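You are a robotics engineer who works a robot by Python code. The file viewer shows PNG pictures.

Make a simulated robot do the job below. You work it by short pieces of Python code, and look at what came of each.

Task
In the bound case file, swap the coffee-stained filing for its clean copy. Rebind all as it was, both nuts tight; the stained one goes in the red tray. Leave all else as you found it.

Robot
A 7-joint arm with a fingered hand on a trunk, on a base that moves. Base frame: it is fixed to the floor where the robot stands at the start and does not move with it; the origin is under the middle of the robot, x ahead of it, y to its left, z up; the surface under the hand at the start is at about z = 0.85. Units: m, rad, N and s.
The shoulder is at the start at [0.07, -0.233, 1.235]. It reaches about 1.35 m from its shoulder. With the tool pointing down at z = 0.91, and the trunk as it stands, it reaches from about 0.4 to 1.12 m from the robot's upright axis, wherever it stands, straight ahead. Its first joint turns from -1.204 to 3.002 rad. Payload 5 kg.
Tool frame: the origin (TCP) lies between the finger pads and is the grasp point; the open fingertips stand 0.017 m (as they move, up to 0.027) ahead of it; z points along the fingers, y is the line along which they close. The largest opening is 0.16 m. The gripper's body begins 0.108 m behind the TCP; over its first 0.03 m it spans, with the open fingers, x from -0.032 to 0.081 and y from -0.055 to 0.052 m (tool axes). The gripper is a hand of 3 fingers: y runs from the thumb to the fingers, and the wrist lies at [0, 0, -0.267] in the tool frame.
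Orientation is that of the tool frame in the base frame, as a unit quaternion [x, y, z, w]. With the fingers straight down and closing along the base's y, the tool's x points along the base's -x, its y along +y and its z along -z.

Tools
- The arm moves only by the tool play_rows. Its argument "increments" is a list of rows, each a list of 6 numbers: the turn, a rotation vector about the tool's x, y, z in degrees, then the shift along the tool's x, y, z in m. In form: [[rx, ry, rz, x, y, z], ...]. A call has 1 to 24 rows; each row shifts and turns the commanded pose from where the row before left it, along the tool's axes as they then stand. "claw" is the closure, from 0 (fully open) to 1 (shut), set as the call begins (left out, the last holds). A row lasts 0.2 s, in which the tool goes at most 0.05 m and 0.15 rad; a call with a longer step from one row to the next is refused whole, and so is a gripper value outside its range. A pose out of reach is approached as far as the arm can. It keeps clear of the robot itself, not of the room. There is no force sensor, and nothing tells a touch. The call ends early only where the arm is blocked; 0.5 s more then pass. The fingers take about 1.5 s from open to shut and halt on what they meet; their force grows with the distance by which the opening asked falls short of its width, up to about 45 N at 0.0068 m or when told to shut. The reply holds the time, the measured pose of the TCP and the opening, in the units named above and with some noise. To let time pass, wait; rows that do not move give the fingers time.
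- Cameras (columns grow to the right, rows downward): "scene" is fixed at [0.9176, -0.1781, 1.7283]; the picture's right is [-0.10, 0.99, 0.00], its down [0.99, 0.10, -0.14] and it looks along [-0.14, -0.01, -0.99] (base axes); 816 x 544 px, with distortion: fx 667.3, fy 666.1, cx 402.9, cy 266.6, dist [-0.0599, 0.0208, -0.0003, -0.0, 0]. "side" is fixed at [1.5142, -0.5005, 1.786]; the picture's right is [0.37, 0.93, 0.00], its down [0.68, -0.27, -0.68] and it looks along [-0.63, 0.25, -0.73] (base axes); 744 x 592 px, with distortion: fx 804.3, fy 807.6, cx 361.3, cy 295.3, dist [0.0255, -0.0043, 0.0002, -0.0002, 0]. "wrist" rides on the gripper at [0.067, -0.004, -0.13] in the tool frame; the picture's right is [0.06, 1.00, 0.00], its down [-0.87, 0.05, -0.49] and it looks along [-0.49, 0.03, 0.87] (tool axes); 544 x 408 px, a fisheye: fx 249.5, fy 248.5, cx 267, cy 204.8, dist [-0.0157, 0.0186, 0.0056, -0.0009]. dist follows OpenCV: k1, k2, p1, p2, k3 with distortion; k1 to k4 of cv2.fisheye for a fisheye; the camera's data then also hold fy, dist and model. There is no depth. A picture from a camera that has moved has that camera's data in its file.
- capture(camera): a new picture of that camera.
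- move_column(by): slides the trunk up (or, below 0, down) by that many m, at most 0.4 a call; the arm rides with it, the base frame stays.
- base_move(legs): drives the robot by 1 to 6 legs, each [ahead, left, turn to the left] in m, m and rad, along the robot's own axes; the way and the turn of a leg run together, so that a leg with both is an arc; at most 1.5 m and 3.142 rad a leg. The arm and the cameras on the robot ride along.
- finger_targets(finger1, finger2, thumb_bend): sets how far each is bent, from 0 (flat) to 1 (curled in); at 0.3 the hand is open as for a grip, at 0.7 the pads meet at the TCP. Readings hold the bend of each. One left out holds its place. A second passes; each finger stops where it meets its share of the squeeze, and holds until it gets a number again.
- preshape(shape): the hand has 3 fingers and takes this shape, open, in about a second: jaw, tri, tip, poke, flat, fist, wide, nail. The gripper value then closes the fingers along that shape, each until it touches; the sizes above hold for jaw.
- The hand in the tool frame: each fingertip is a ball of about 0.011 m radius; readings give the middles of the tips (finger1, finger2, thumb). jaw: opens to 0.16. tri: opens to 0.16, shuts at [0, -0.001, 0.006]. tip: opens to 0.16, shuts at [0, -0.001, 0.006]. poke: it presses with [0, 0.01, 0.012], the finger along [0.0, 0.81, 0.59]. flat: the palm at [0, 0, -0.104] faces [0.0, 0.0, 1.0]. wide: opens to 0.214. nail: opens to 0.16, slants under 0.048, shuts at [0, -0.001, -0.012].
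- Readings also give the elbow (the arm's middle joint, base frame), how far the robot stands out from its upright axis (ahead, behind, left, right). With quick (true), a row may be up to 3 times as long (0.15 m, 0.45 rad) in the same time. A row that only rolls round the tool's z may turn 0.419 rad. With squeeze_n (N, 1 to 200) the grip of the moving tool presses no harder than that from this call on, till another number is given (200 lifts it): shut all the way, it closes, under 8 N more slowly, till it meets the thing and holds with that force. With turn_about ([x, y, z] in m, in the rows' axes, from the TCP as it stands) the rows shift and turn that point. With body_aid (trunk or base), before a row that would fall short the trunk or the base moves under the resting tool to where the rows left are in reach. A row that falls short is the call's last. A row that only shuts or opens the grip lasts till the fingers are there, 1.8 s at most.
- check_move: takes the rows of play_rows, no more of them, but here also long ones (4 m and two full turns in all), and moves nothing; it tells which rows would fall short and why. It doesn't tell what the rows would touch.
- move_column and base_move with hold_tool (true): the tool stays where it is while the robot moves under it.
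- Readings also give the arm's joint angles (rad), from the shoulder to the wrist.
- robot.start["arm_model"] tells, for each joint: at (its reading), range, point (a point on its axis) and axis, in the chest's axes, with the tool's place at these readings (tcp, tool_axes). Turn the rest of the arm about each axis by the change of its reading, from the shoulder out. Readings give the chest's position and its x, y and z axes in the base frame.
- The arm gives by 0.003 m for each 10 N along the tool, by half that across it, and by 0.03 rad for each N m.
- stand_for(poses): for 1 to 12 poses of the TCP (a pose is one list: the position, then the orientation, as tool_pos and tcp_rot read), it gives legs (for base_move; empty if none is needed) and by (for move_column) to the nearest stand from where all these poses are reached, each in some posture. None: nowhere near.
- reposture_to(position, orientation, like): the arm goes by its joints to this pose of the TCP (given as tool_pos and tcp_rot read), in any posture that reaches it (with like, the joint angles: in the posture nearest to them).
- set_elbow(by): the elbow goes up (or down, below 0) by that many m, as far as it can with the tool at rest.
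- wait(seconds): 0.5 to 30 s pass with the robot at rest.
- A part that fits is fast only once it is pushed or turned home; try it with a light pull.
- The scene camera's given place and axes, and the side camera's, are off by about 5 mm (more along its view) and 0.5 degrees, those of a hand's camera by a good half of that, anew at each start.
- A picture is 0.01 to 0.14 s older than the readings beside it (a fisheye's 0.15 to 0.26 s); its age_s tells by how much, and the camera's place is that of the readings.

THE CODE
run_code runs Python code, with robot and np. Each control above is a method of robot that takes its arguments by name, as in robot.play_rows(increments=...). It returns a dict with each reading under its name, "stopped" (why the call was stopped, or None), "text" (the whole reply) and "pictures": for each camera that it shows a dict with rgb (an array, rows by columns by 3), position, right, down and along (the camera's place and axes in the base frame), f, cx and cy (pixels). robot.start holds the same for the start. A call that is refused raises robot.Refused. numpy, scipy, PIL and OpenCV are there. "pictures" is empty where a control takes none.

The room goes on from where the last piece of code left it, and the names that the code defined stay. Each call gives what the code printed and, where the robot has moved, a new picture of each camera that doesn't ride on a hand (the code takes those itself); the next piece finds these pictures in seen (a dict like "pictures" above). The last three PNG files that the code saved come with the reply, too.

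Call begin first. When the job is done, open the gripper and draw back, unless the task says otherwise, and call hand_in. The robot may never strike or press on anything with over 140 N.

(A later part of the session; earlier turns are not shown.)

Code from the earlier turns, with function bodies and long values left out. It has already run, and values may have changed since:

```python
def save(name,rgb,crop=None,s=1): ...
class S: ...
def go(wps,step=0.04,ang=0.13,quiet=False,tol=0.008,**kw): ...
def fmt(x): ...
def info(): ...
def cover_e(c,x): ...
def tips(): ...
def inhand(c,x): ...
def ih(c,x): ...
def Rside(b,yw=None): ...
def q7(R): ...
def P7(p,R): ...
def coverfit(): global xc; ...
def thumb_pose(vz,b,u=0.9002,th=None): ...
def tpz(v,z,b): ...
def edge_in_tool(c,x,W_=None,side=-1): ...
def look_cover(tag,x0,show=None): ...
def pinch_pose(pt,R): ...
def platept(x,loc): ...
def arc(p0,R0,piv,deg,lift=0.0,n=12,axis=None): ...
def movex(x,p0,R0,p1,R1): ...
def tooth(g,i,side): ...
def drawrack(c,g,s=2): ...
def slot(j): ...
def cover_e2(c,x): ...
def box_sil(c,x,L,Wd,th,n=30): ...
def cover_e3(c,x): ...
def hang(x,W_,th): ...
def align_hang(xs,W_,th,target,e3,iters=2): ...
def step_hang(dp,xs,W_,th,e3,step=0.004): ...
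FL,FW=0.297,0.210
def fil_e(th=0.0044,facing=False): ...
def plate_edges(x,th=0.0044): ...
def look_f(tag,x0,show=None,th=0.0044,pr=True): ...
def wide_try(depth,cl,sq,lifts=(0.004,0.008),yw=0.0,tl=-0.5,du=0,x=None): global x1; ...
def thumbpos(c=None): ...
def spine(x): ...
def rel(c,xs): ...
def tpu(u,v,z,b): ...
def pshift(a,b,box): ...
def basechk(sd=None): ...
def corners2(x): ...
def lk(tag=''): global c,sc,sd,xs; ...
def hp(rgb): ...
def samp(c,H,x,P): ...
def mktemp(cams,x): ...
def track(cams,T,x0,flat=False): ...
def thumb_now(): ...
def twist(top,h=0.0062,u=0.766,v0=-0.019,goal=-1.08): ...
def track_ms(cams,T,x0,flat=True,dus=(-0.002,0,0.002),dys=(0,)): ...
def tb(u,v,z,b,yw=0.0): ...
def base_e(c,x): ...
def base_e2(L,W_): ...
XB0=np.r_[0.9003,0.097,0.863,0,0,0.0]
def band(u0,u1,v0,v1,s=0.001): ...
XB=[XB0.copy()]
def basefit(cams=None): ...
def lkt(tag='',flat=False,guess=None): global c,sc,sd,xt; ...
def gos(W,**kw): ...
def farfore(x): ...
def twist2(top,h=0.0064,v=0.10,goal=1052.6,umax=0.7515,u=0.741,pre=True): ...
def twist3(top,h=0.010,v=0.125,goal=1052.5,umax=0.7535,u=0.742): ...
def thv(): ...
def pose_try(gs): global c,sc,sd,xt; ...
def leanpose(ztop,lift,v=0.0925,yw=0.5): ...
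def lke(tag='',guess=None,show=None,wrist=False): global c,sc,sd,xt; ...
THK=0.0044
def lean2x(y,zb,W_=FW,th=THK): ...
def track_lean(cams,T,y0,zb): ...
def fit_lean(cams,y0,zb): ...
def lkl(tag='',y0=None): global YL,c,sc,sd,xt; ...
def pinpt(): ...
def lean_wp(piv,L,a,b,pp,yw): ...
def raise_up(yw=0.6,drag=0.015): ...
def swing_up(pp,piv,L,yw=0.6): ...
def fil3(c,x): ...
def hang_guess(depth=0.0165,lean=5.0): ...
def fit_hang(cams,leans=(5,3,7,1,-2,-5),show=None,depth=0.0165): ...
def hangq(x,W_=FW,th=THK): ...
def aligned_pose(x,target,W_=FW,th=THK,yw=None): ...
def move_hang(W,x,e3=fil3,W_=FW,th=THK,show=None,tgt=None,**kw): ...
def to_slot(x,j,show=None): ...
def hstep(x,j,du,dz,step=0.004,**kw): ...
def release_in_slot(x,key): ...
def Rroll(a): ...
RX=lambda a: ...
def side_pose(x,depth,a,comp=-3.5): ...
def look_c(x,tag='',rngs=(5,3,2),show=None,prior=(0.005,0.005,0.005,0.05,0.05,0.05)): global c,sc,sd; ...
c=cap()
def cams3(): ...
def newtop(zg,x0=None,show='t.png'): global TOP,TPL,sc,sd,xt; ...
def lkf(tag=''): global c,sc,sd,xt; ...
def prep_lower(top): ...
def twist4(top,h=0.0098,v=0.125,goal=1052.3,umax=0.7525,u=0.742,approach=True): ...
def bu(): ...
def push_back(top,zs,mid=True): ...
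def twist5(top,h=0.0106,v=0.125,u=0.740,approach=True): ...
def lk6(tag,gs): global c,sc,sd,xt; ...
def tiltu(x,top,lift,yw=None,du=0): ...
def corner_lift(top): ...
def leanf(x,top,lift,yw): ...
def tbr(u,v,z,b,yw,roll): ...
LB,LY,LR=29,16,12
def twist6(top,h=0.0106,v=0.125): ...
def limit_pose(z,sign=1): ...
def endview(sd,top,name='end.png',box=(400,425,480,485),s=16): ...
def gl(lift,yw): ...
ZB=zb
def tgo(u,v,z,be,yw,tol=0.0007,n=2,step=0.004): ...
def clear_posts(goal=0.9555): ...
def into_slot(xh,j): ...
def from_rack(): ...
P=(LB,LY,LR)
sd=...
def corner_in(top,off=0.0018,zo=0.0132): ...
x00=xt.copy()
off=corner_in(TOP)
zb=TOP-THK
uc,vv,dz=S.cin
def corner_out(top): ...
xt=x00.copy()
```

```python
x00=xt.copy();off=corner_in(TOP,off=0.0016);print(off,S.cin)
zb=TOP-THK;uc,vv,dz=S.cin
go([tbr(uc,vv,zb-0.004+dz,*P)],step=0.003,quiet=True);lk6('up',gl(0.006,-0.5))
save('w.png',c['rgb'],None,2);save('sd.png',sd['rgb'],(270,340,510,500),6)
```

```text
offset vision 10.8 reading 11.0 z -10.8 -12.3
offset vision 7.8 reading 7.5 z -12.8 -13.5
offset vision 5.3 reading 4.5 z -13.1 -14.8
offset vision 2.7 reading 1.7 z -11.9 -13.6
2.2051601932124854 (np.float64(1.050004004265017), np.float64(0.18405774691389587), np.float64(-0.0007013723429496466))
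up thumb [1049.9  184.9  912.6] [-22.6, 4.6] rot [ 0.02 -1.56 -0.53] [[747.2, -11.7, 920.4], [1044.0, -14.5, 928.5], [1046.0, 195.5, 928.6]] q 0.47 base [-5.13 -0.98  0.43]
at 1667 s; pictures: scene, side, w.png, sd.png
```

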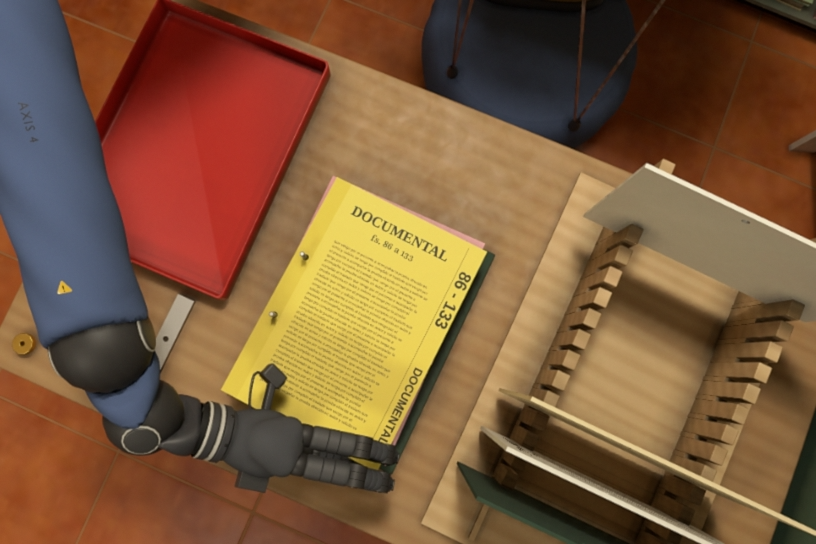

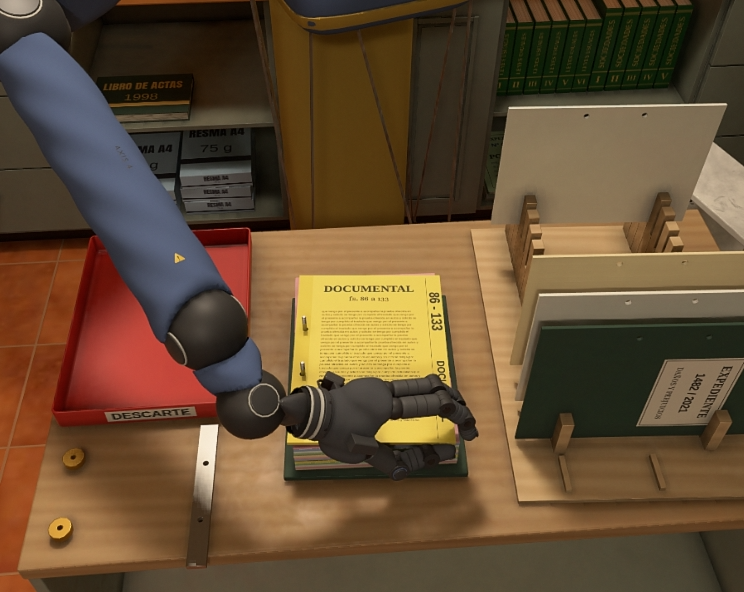

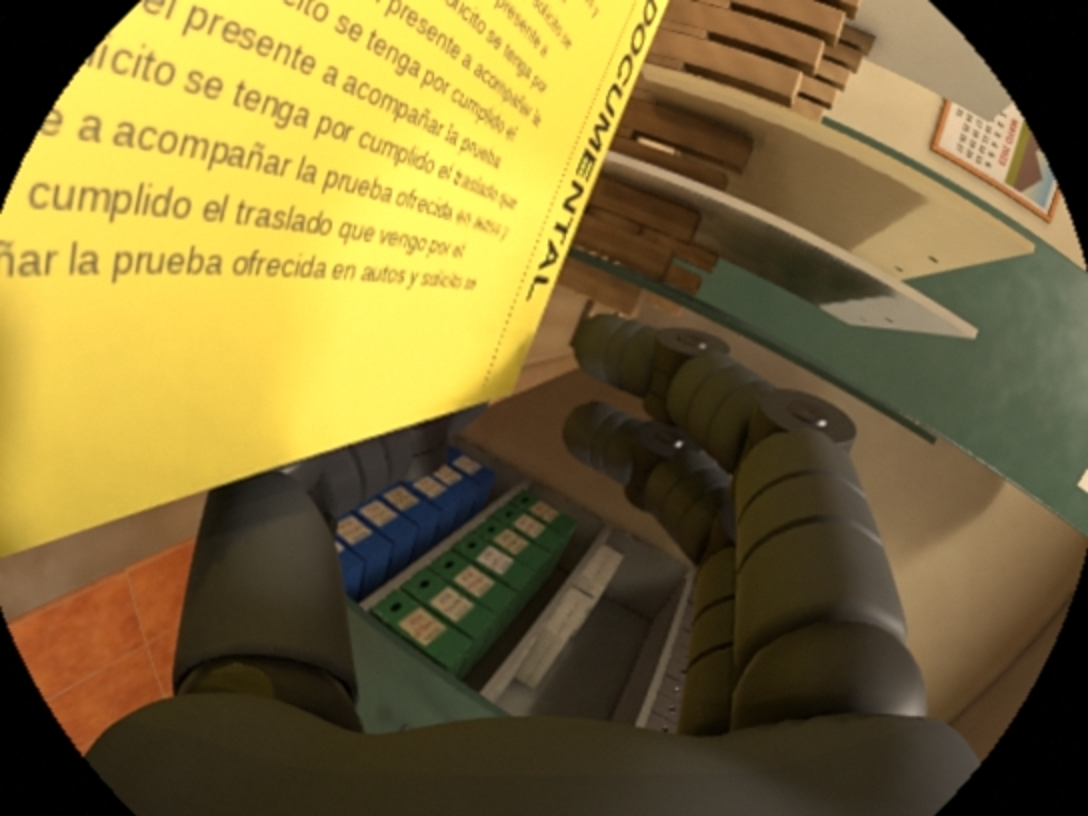

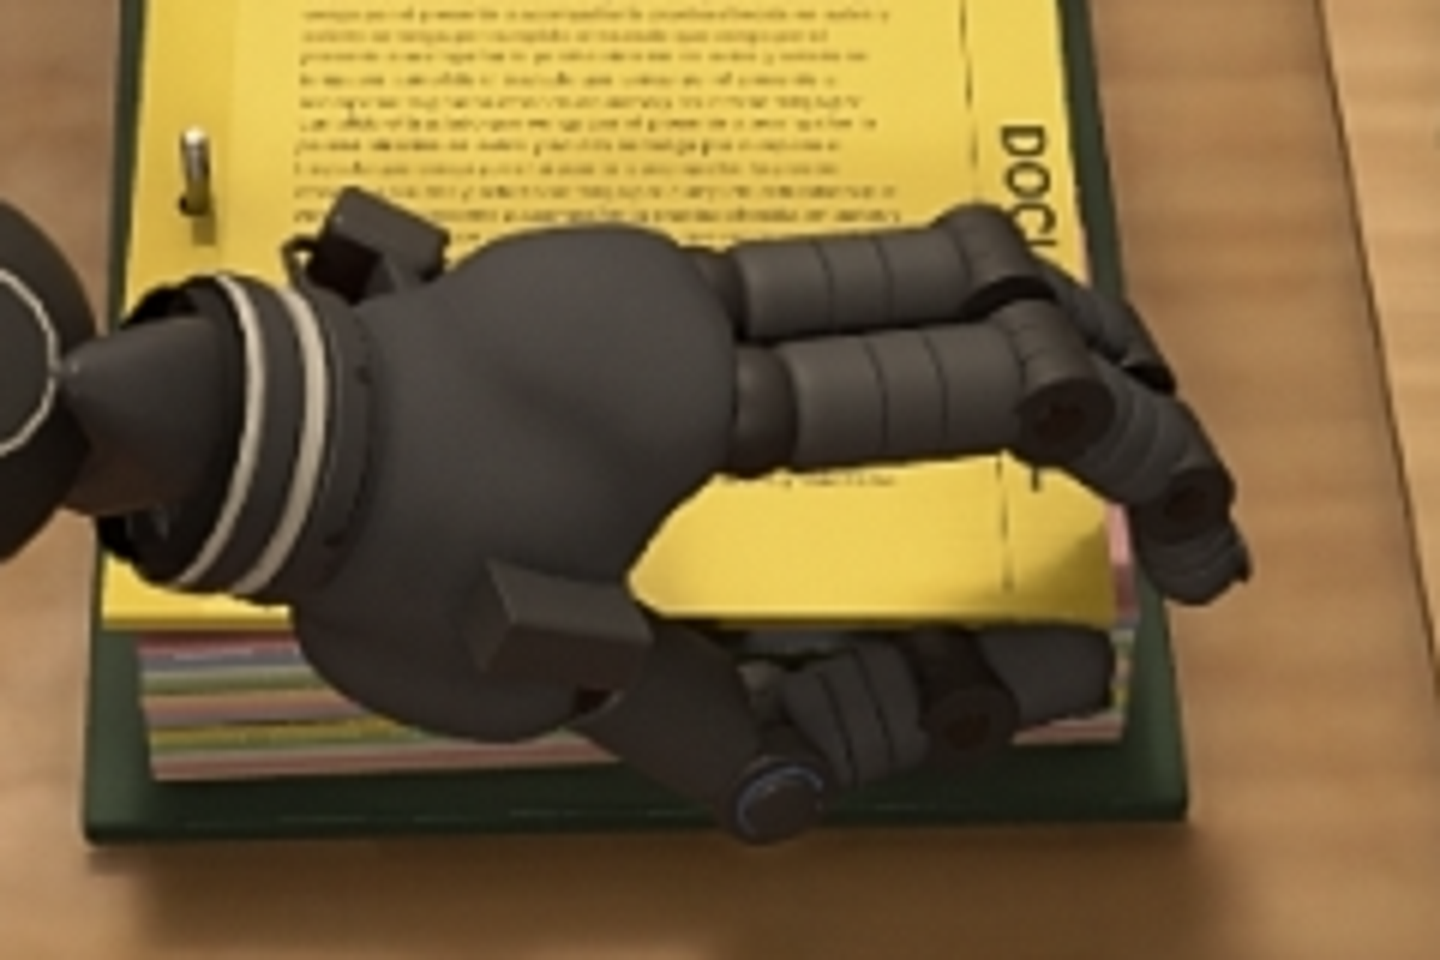

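```python
def curve_in(u0,top):
    zb=top-THK;uc,vv,dz=S.cin
    go([tbr(u0+du_,vv,zb+z_+dz,*P) for du_,z_ in ((0,0.003),(-0.0012,0.0056),(-0.003,0.0085),(-0.0052,0.0112))],step=0.002,quiet=True);lk6('in',gl(0.023,0.3))
    if platept(xt,[FL/2,FW/2,0])[2]<top+0.015: raise RuntimeError('slipped off')
    go([tbr(u0-0.0085,vv,zb+0.0143+dz,*P),tbr(u0-0.0125,vv,zb+0.0162+dz,*P)],step=0.002,quiet=True);lk6('in',[xt]+gl(0.027,1.5))
    if platept(xt,[FL/2,FW/2,0])[2]<top+0.015: raise RuntimeError('slipped off')
try: curve_in(uc-0.001,TOP)
finally: save('w.png',c['rgb'],None,2);save('sd.png',sd['rgb'],(270,340,510,500),6)
```

```text
in thumb [1044.   185.3  928. ] [-23.1, 5.1] rot [ 5.77 -0.16  1.45] [[746.2, -17.5, 916.1], [1043.1, -10.1, 917.3], [1037.8, 198.8, 938.4]] q 1.11 base [-5.16 -1.1   0.48]
in thumb [1043.6  184.9  933.5] [-24.5, 5.8] rot [ 0.62 -0.15  2.3 ] [[747.1, -19.0, 920.3], [1043.8, -7.1, 921.1], [1035.4, 202.7, 923.4]] q 0.47 base [-5.19 -1.09  0.47]
Traceback (most recent call last):
  File "code174", line 7, in <module>
    try: curve_in(uc-0.001,TOP)
         ~~~~~~~~^^^^^^^^^^^^^^
  File "code174", line 6, in curve_in
    if platept(xt,[FL/2,FW/2,0])[2]<top+0.015: raise RuntimeError('slipped off')
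                                               ^^^^^^^^^^^^^^^^^^^^^^^^^^^^^^^^^
RuntimeError: slipped off
at 1672 s; pictures: scene, side, w.png, sd.png
```

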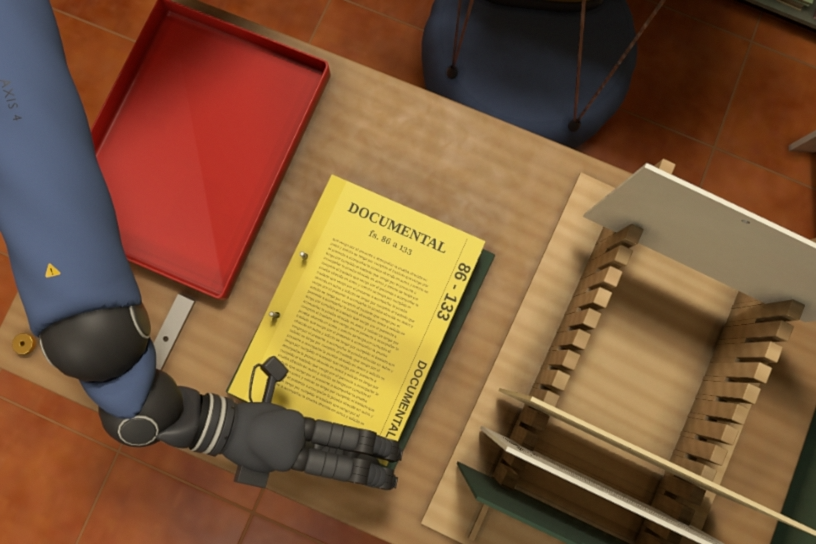

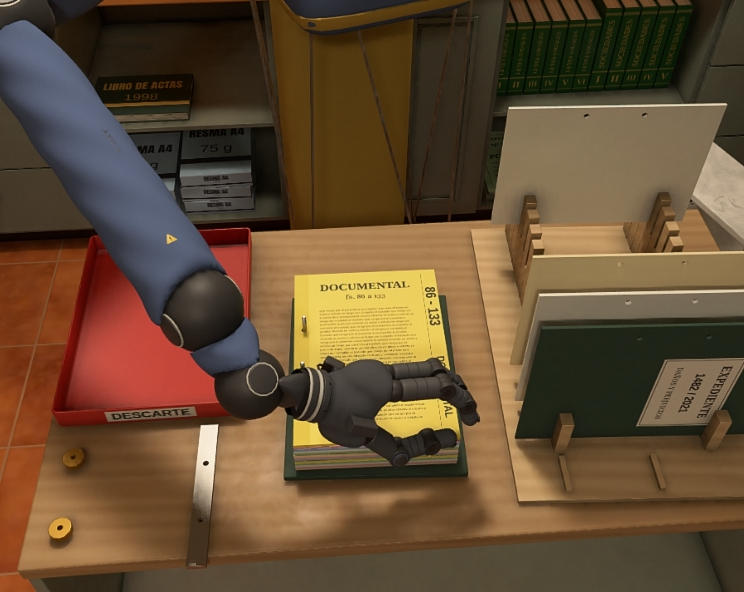

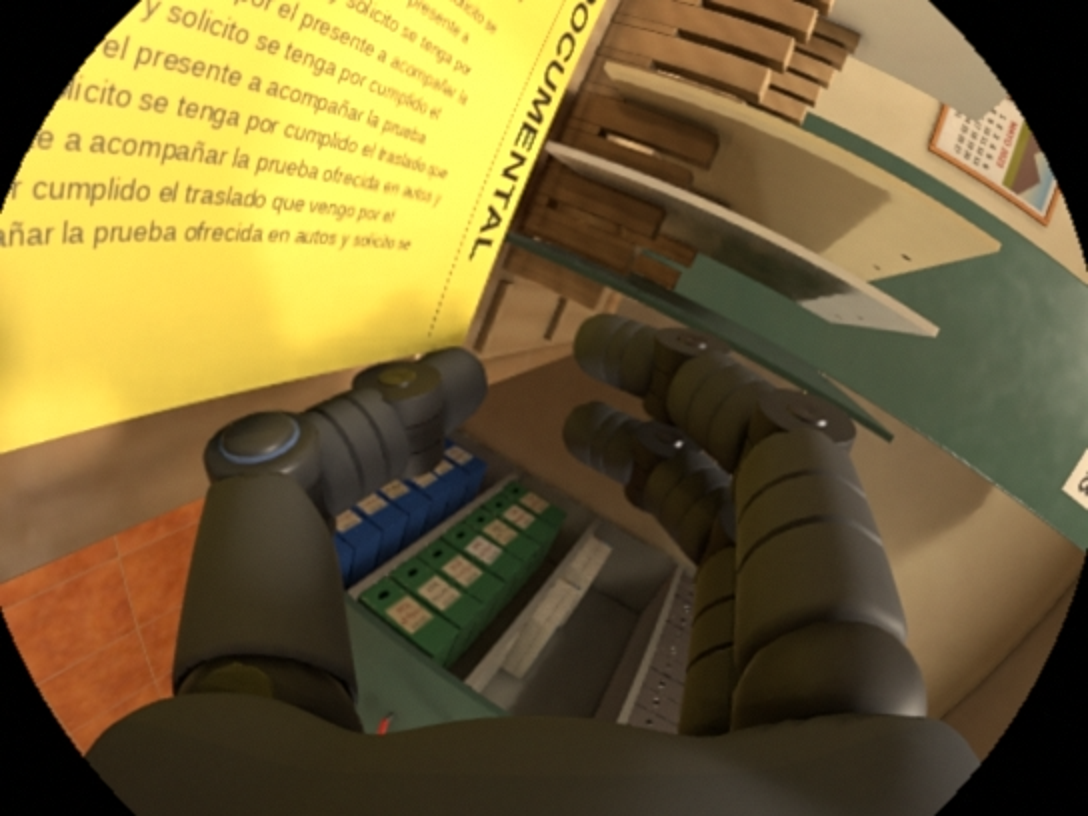

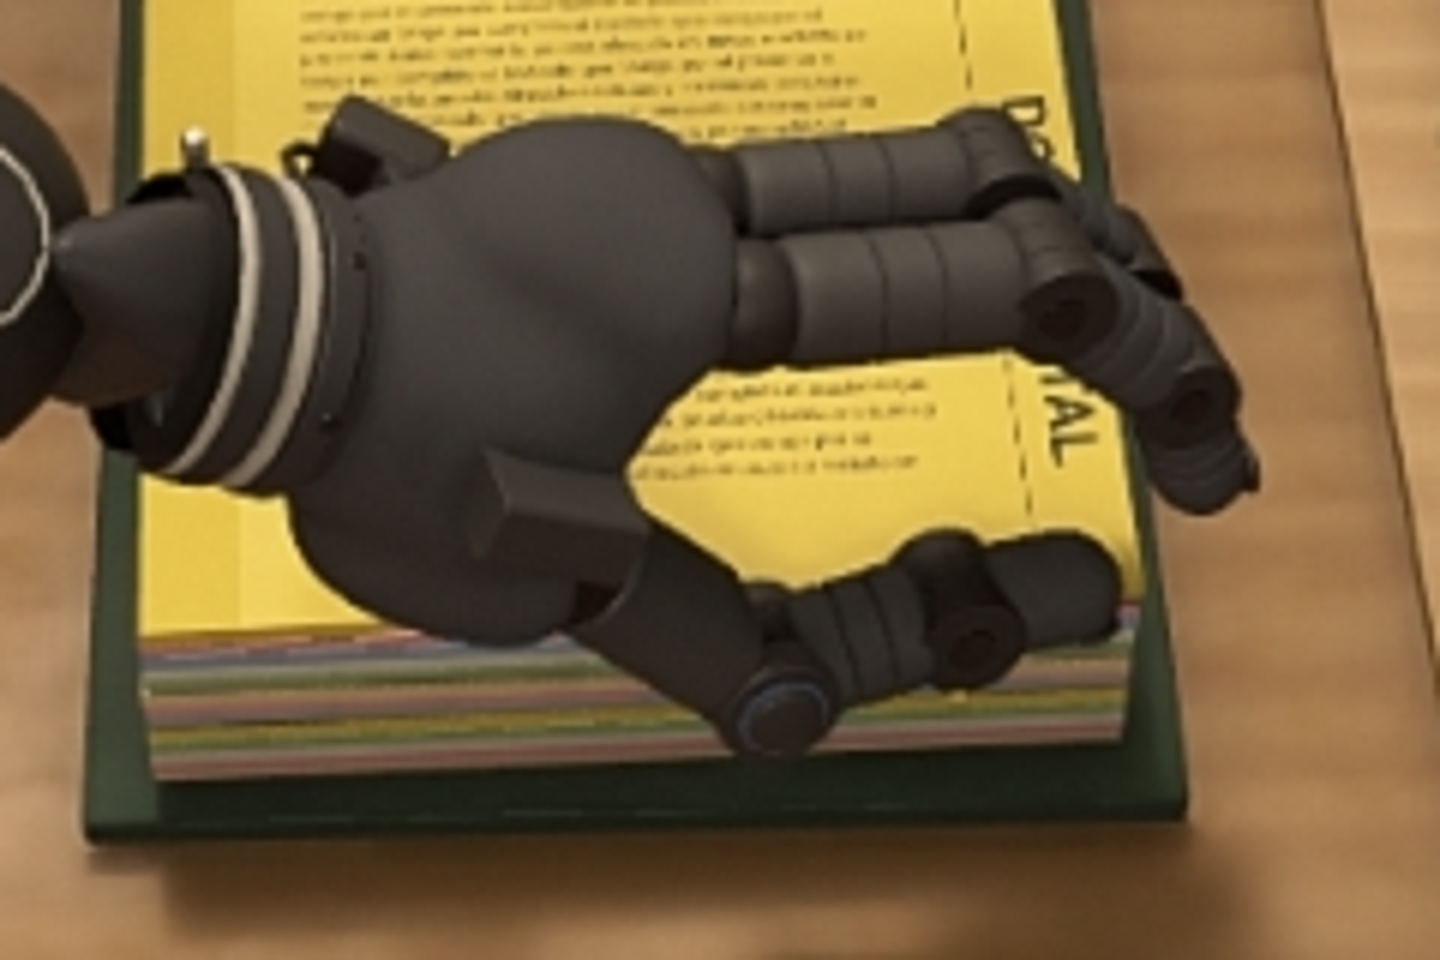

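```python
go([tbr(1.056,vv,zb+0.016,*P),tbr(1.070,vv,zb+0.016,*P)],step=0.004,quiet=True);lk6('out',[limit_pose(TOP)])
gos([tbr(1.076,0.17,TOP+0.03,*P),tb(1.04,0.10,TOP+0.055,35,15),tb(0.87,0.08,TOP+0.065,55,5)],step=0.03,quiet=True)
xt=limit_pose(TOP);lkf('flat');endview(sd,TOP,box=(395,425,475,485),name='end0.png')
```

```text
out thumb [1069.3  185.3  933.3] [-22.7, 5.0] rot [ 0.01 -0.06  2.28] [[746.6, -19.0, 920.5], [1043.4, -7.2, 920.8], [1035.1, 202.6, 920.8]] q 0.41 base [-5.86 -1.21  0.58]
flat thumb [870.5  81.6 986.9] [-22.7, 5.0] u 890.9 yaw 2.28 far 1035.6 q 0.64 base [-5.87 -1.1   0.6 ]
at 1677 s; pictures: scene, side, end0.png
```

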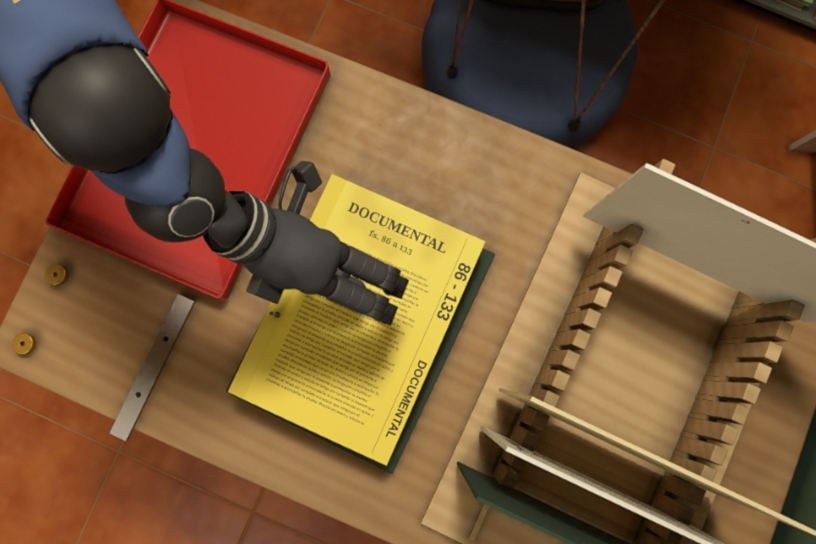

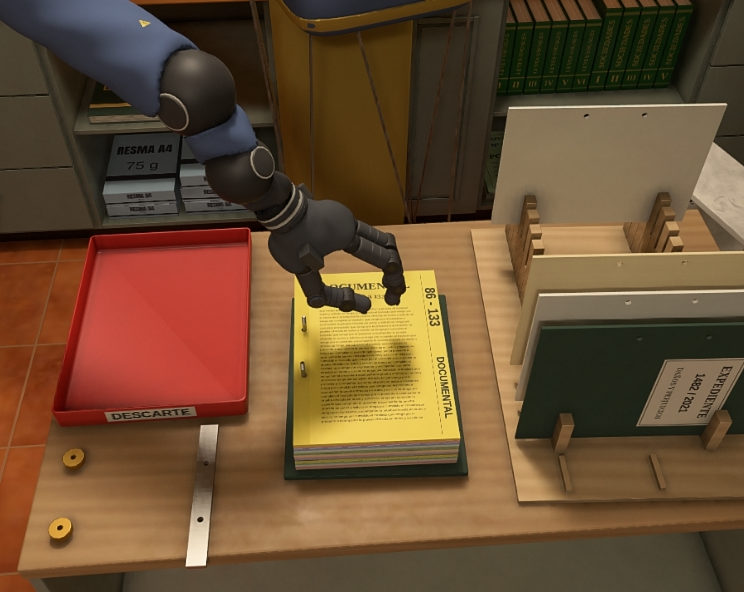

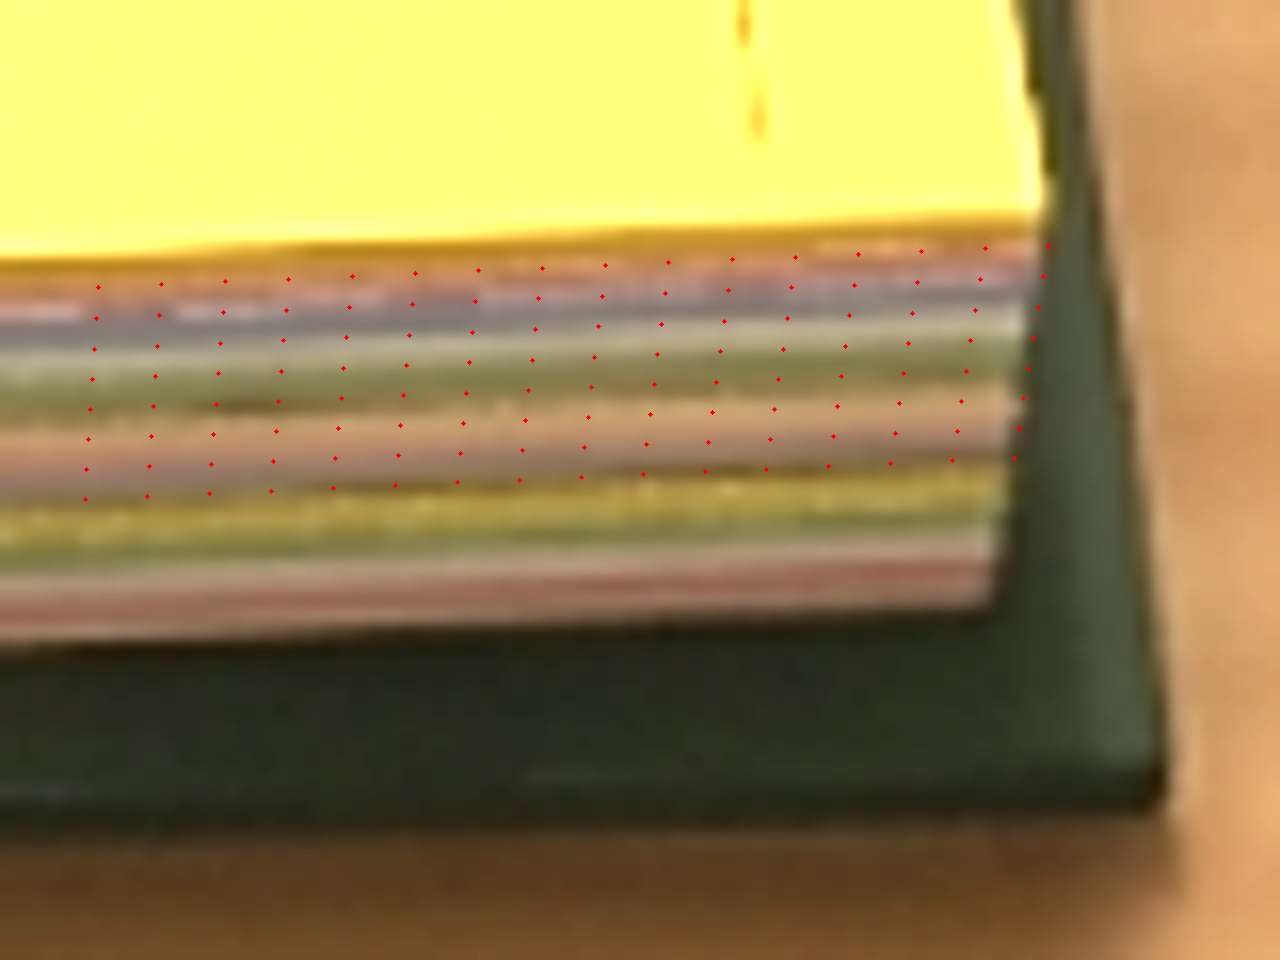

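```python
def twist7(top,h=0.0110,v=0.125):
    b=bu();goal=farfore(limit_pose(top,-1))-0.5;v=v+(XB[0]-XB0)[1];uend=0.7494+b;print('goal',round(goal,1))
    gos([tb(0.87,0.08,top+0.065,55,5),tb(0.72+b,v,top+0.045,70,0),tb(0.722+b,v,top+h,70,0)],step=0.03,quiet=True)
    dz=0;du=0
    for uu in (0.728,0.731,0.734):
        go([tb(uu+b+du,v,top+h+dz,70,0)],step=0.002,quiet=True);tv=thv()/1000;tr=thumb_now();e=0.5*tv+0.5*tr-[uu+b,v,top+h];dz-=0.7*e[2];du-=0.5*e[0]
    print('z vision',round(tv[2]-top,4),'reading',round(tr[2]-top,4))
    u=uend-0.0014
    go([tb(u+du,v,top+h+dz,70,0)],step=0.007,quiet=True);lkf(round(u,4))
    while farfore(xt)<goal and u<uend+0.002:
        u+=np.clip((goal+0.5-farfore(xt))*0.0005,0.0007,0.003)
        go([tb(u+du,v,top+h+dz,70,0)],step=0.003,quiet=True);lkf(round(u,4))
    go([tb(0.730+b,v,top+h+0.001,70,0)],step=0.008,quiet=True);lkf('done')
    endview(sd,top,box=(395,425,475,485))
twist7(TOP)
```

```text
goal 1046.2
z vision 0.0114 reading 0.0103
0.7416 thumb [741.7 126.7 931.2] [-22.1, 4.9] u 896.6 yaw -0.11 far 1045.3 q 0.4 base [-5.83 -1.09  0.57]
0.7423 thumb [743.4 125.4 930.9] [-23.0, 5.0] u 897.4 yaw -0.57 far 1046.8 q 0.4 base [-5.85 -1.08  0.56]
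done thumb [723.3 126.5 931.9] [-22.8, 4.2] u 897.3 yaw -0.57 far 1046.7 q 0.38 base [-5.85 -1.06  0.55]
at 1689 s; pictures: scene, side, end.png
```

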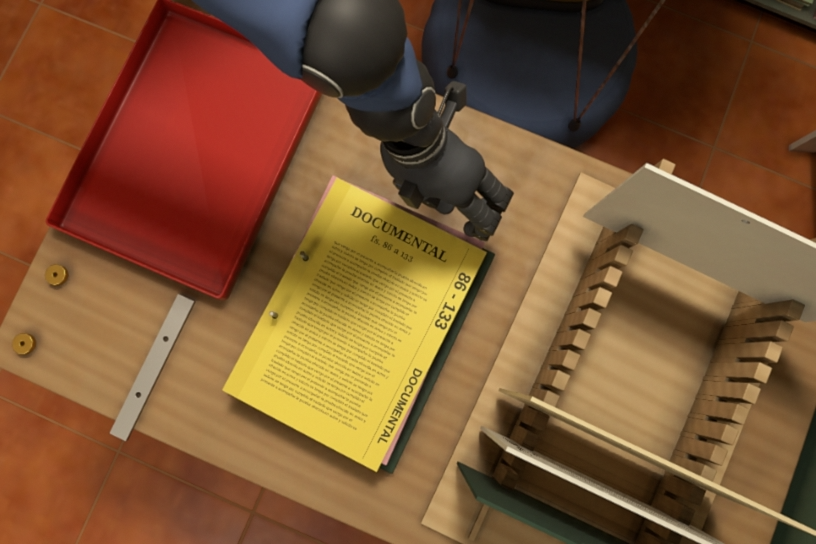

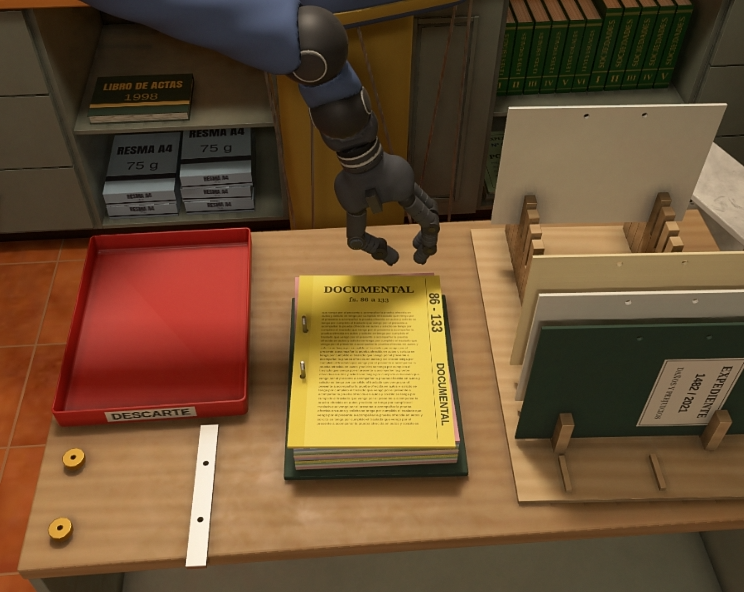

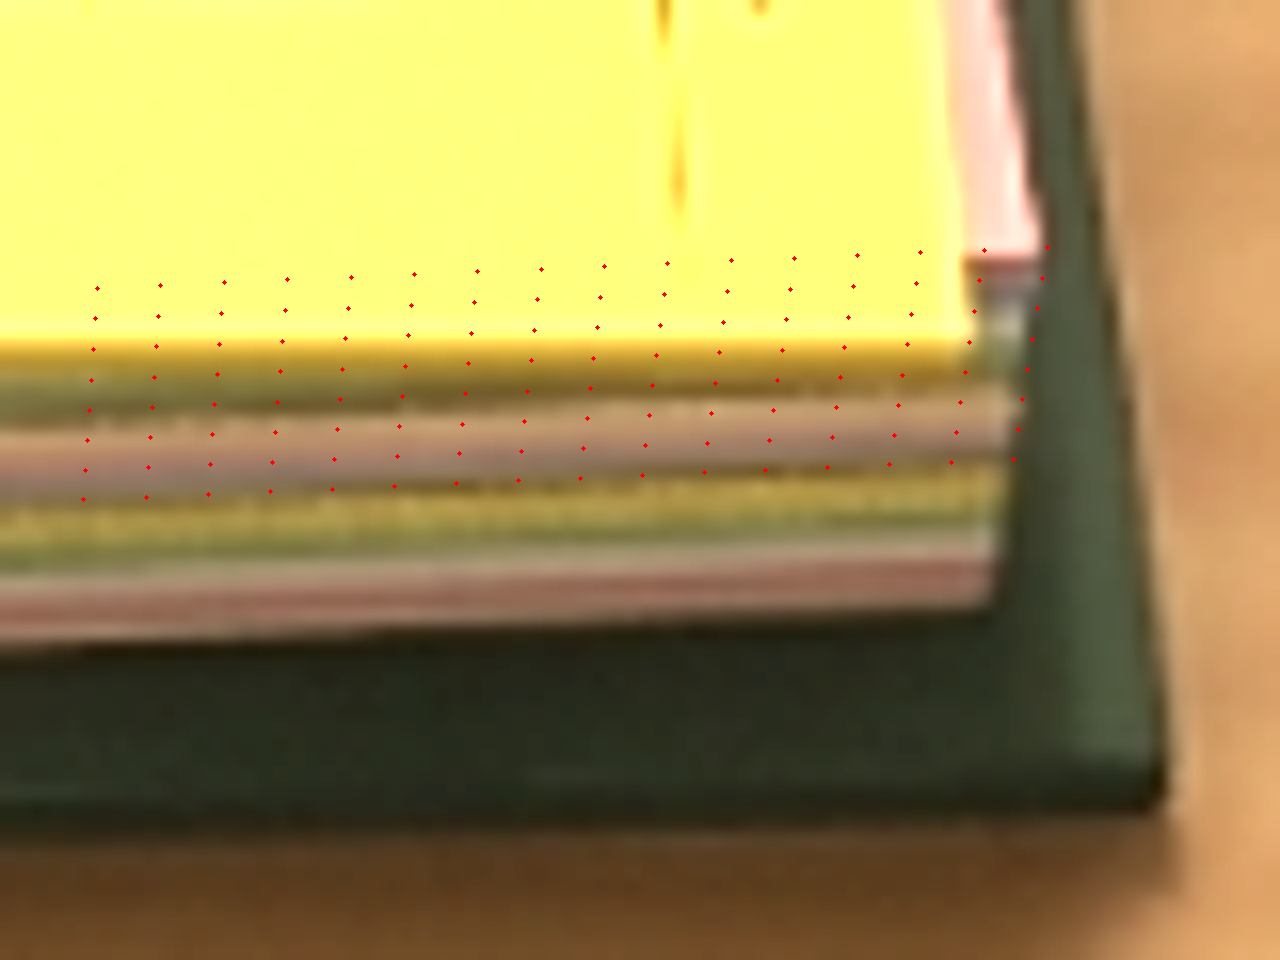

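```python
def quick_lift(top):
    zb=top-THK;uc,vv,dz=S.cin
    go([tbr(uc+du_,vv,zb+z_+dz,*P) for du_,z_ in ((0,0.002),(-0.0012,0.0056),(-0.003,0.0087),(-0.0052,0.0115))],step=0.004,quiet=True)
    lk6('in',gl(0.023,0.3)+[limit_pose(top)])
    if S.tq>0.7 or platept(xt,[FL/2,FW/2,0])[2]<top+0.015: raise RuntimeError('slipped off?')
    go([tbr(uc-0.0085,vv,zb+0.0145+dz,*P),tbr(uc-0.0125,vv,zb+0.0165+dz,*P)],step=0.003,quiet=True);lk6('in',[xt]+gl(0.027,1.5)+[limit_pose(top)])
x00=xt.copy();off=corner_in(TOP,off=0.0007);print(off,S.cin)
zb=TOP-THK;uc,vv,dz=S.cin
try:
    if off<2.3: quick_lift(TOP)
    else: lkf('not lifted')
finally: save('w.png',c['rgb'],None,2);save('sd.png',sd['rgb'],(270,340,510,500),6)
```

```text
offset vision 10.9 reading 10.7 z -11.8 -12.7
offset vision 8.0 reading 9.0 z -12.7 -13.4
offset vision 5.1 reading 4.7 z -12.6 -13.5
offset vision 1.9 reading 2.3 z -12.7 -13.2
2.0636261814064305 (np.float64(1.0476962664782268), np.float64(0.18394394674076375), np.float64(-0.0008726436311892737))
in thumb [1041.5  184.8  927.7] [-22.5, 5.1] rot [ 3.83 -0.75  2.02] [[746.3, -18.7, 920.0], [1043.1, -8.4, 924.2], [1035.6, 201.0, 938.2]] q 0.64 base [-5.88 -1.15  0.55]
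in thumb [1034.1  185.3  933.2] [-22.5, 5.1] rot [ 5.89 -2.04  2.11] [[746.7, -18.5, 920.5], [1043.3, -8.1, 931.7], [1035.2, 200.7, 953.1]] q 0.5 base [-5.88 -1.12  0.53]
at 1705 s; pictures: scene, side, w.png, sd.png
```

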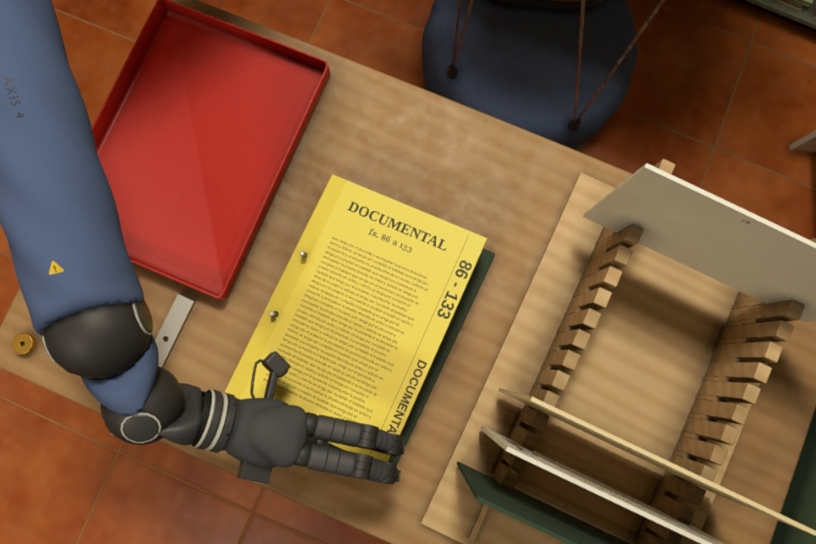

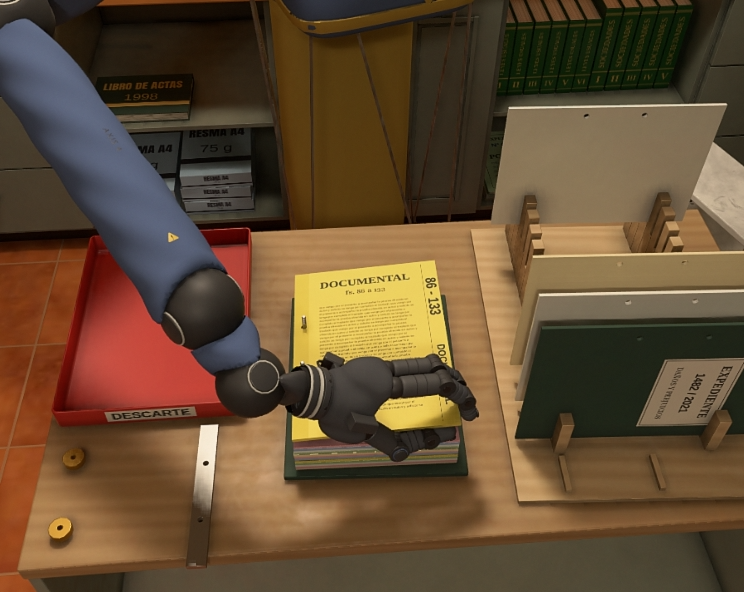

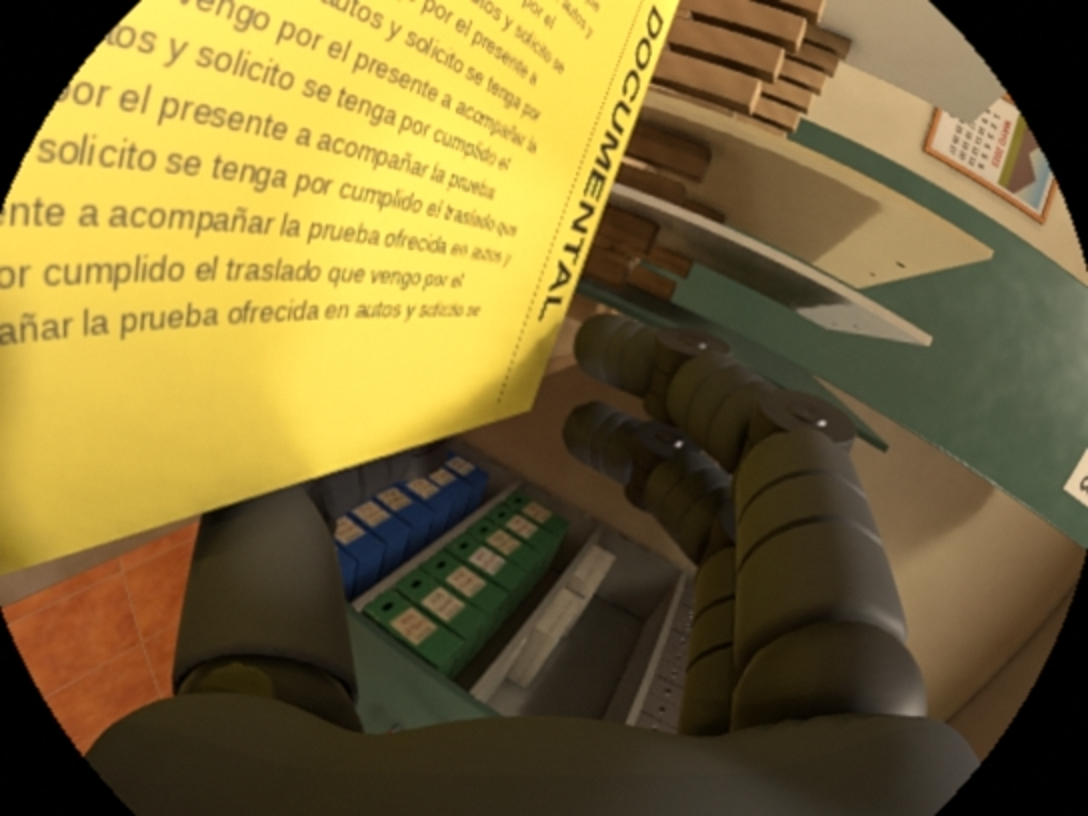

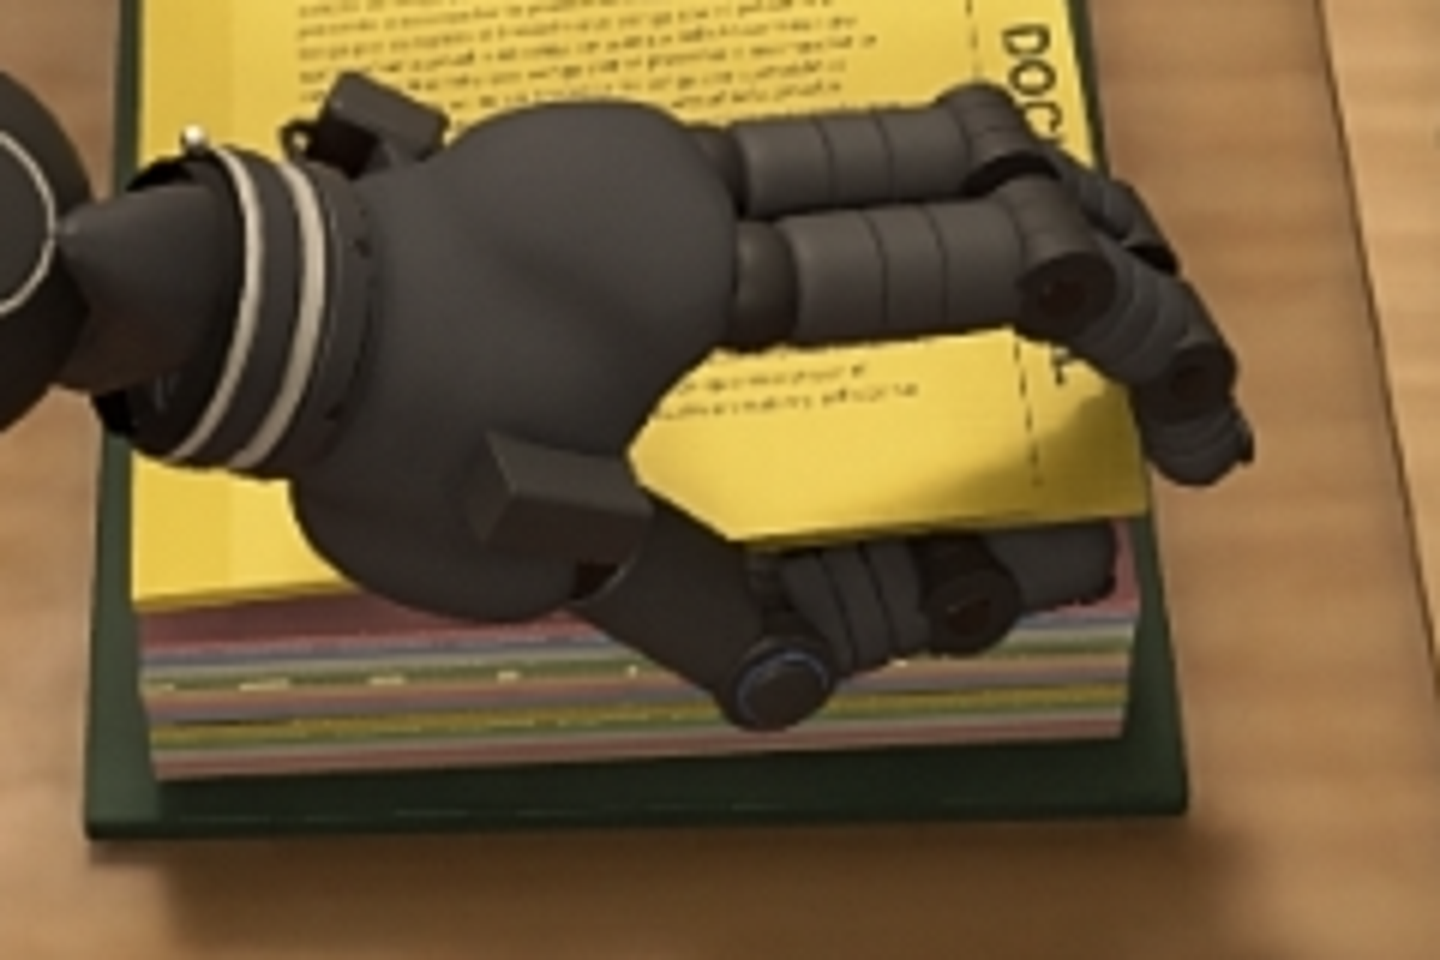

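```python
def lifted(top):
    z=max(platept(xt,[FL/2,s*FW/2,0])[2] for s in(-1,1))
    if S.tq>0.72 or z<top+0.015: raise RuntimeError('check: plate not seen lifted')
def slide1(top):
    global ZB
    zb=top-THK;uc,vv,dz=S.cin;b=bu();dv=(XB[0]-XB0)[1];zs=zb+0.0125;ZB=zb
    go([tbr(1.0385+b,vv-0.003,zb+0.0162+dz,27,22,8),tb(1.039+b,vv-0.008,zb+0.014,23,34)],step=0.003,ang=0.05,quiet=True);lk6('turned',gl(0.028,1.5)+[xt]);lifted(top)
    go([tb(1.040+b,0.09+dv,zb+0.0130,23,34)],step=0.008,quiet=True);lk6('mid',[xt]+gl(0.027,1.0));lifted(top)
    go([tb(1.040+b,0.02+dv,zb+0.0127,23,34)],step=0.008,quiet=True);lk6('near spine',[xt]+gl(0.027,1.0));lifted(top)
    go([tb(1.038+b,-0.001+dv,zs,23,25),tb(1.025+b,-0.003+dv,zs,23,0),tb(0.975+b,-0.008+dv,zs,23,0)],step=0.005,ang=0.06,quiet=True)
    lkl('spine',y0=np.r_[0.9003+b,0.0023+dv,np.radians(0.5),np.radians(6.8)])
try: slide1(TOP)
finally: save('w.png',c['rgb'],None,2)
```

```text
turned thumb [1031.8  177.7  930.5] [-23.4, 5.6] rot [ 0.23 -5.31  0.82] [[747.0, -16.2, 920.4], [1042.7, -12.0, 947.9], [1039.6, 197.9, 948.6]] q 0.41 base [-5.82 -1.13  0.55]
mid thumb [1033.    90.2  930. ] [-23.3, 4.7] rot [ 0.06 -5.23  0.79] [[747.0, -16.1, 920.5], [1042.7, -12.1, 947.5], [1039.8, 197.9, 947.6]] q 0.42 base [-5.89 -1.04  0.57]
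near spine thumb [1032.5   20.4  929.9] [-22.8, 5.0] rot [ 0.03 -5.24  0.71] [[746.9, -15.8, 920.5], [1042.7, -12.2, 947.6], [1040.1, 197.8, 947.6]] q 0.38 base [-5.88 -1.04  0.57]
spine thumb [967.9  -8.3 929.3] [-23.9, 4.3] yaw,tilt [1.1  7.09] holes [[854.3, -0.6, 940.4], [934.2, 1.0, 940.4]] spine [894.5 -13.1 946.5] q 0.35 base [-5.86 -1.13  0.61]
at 1721 s; pictures: scene, side, w.png
```

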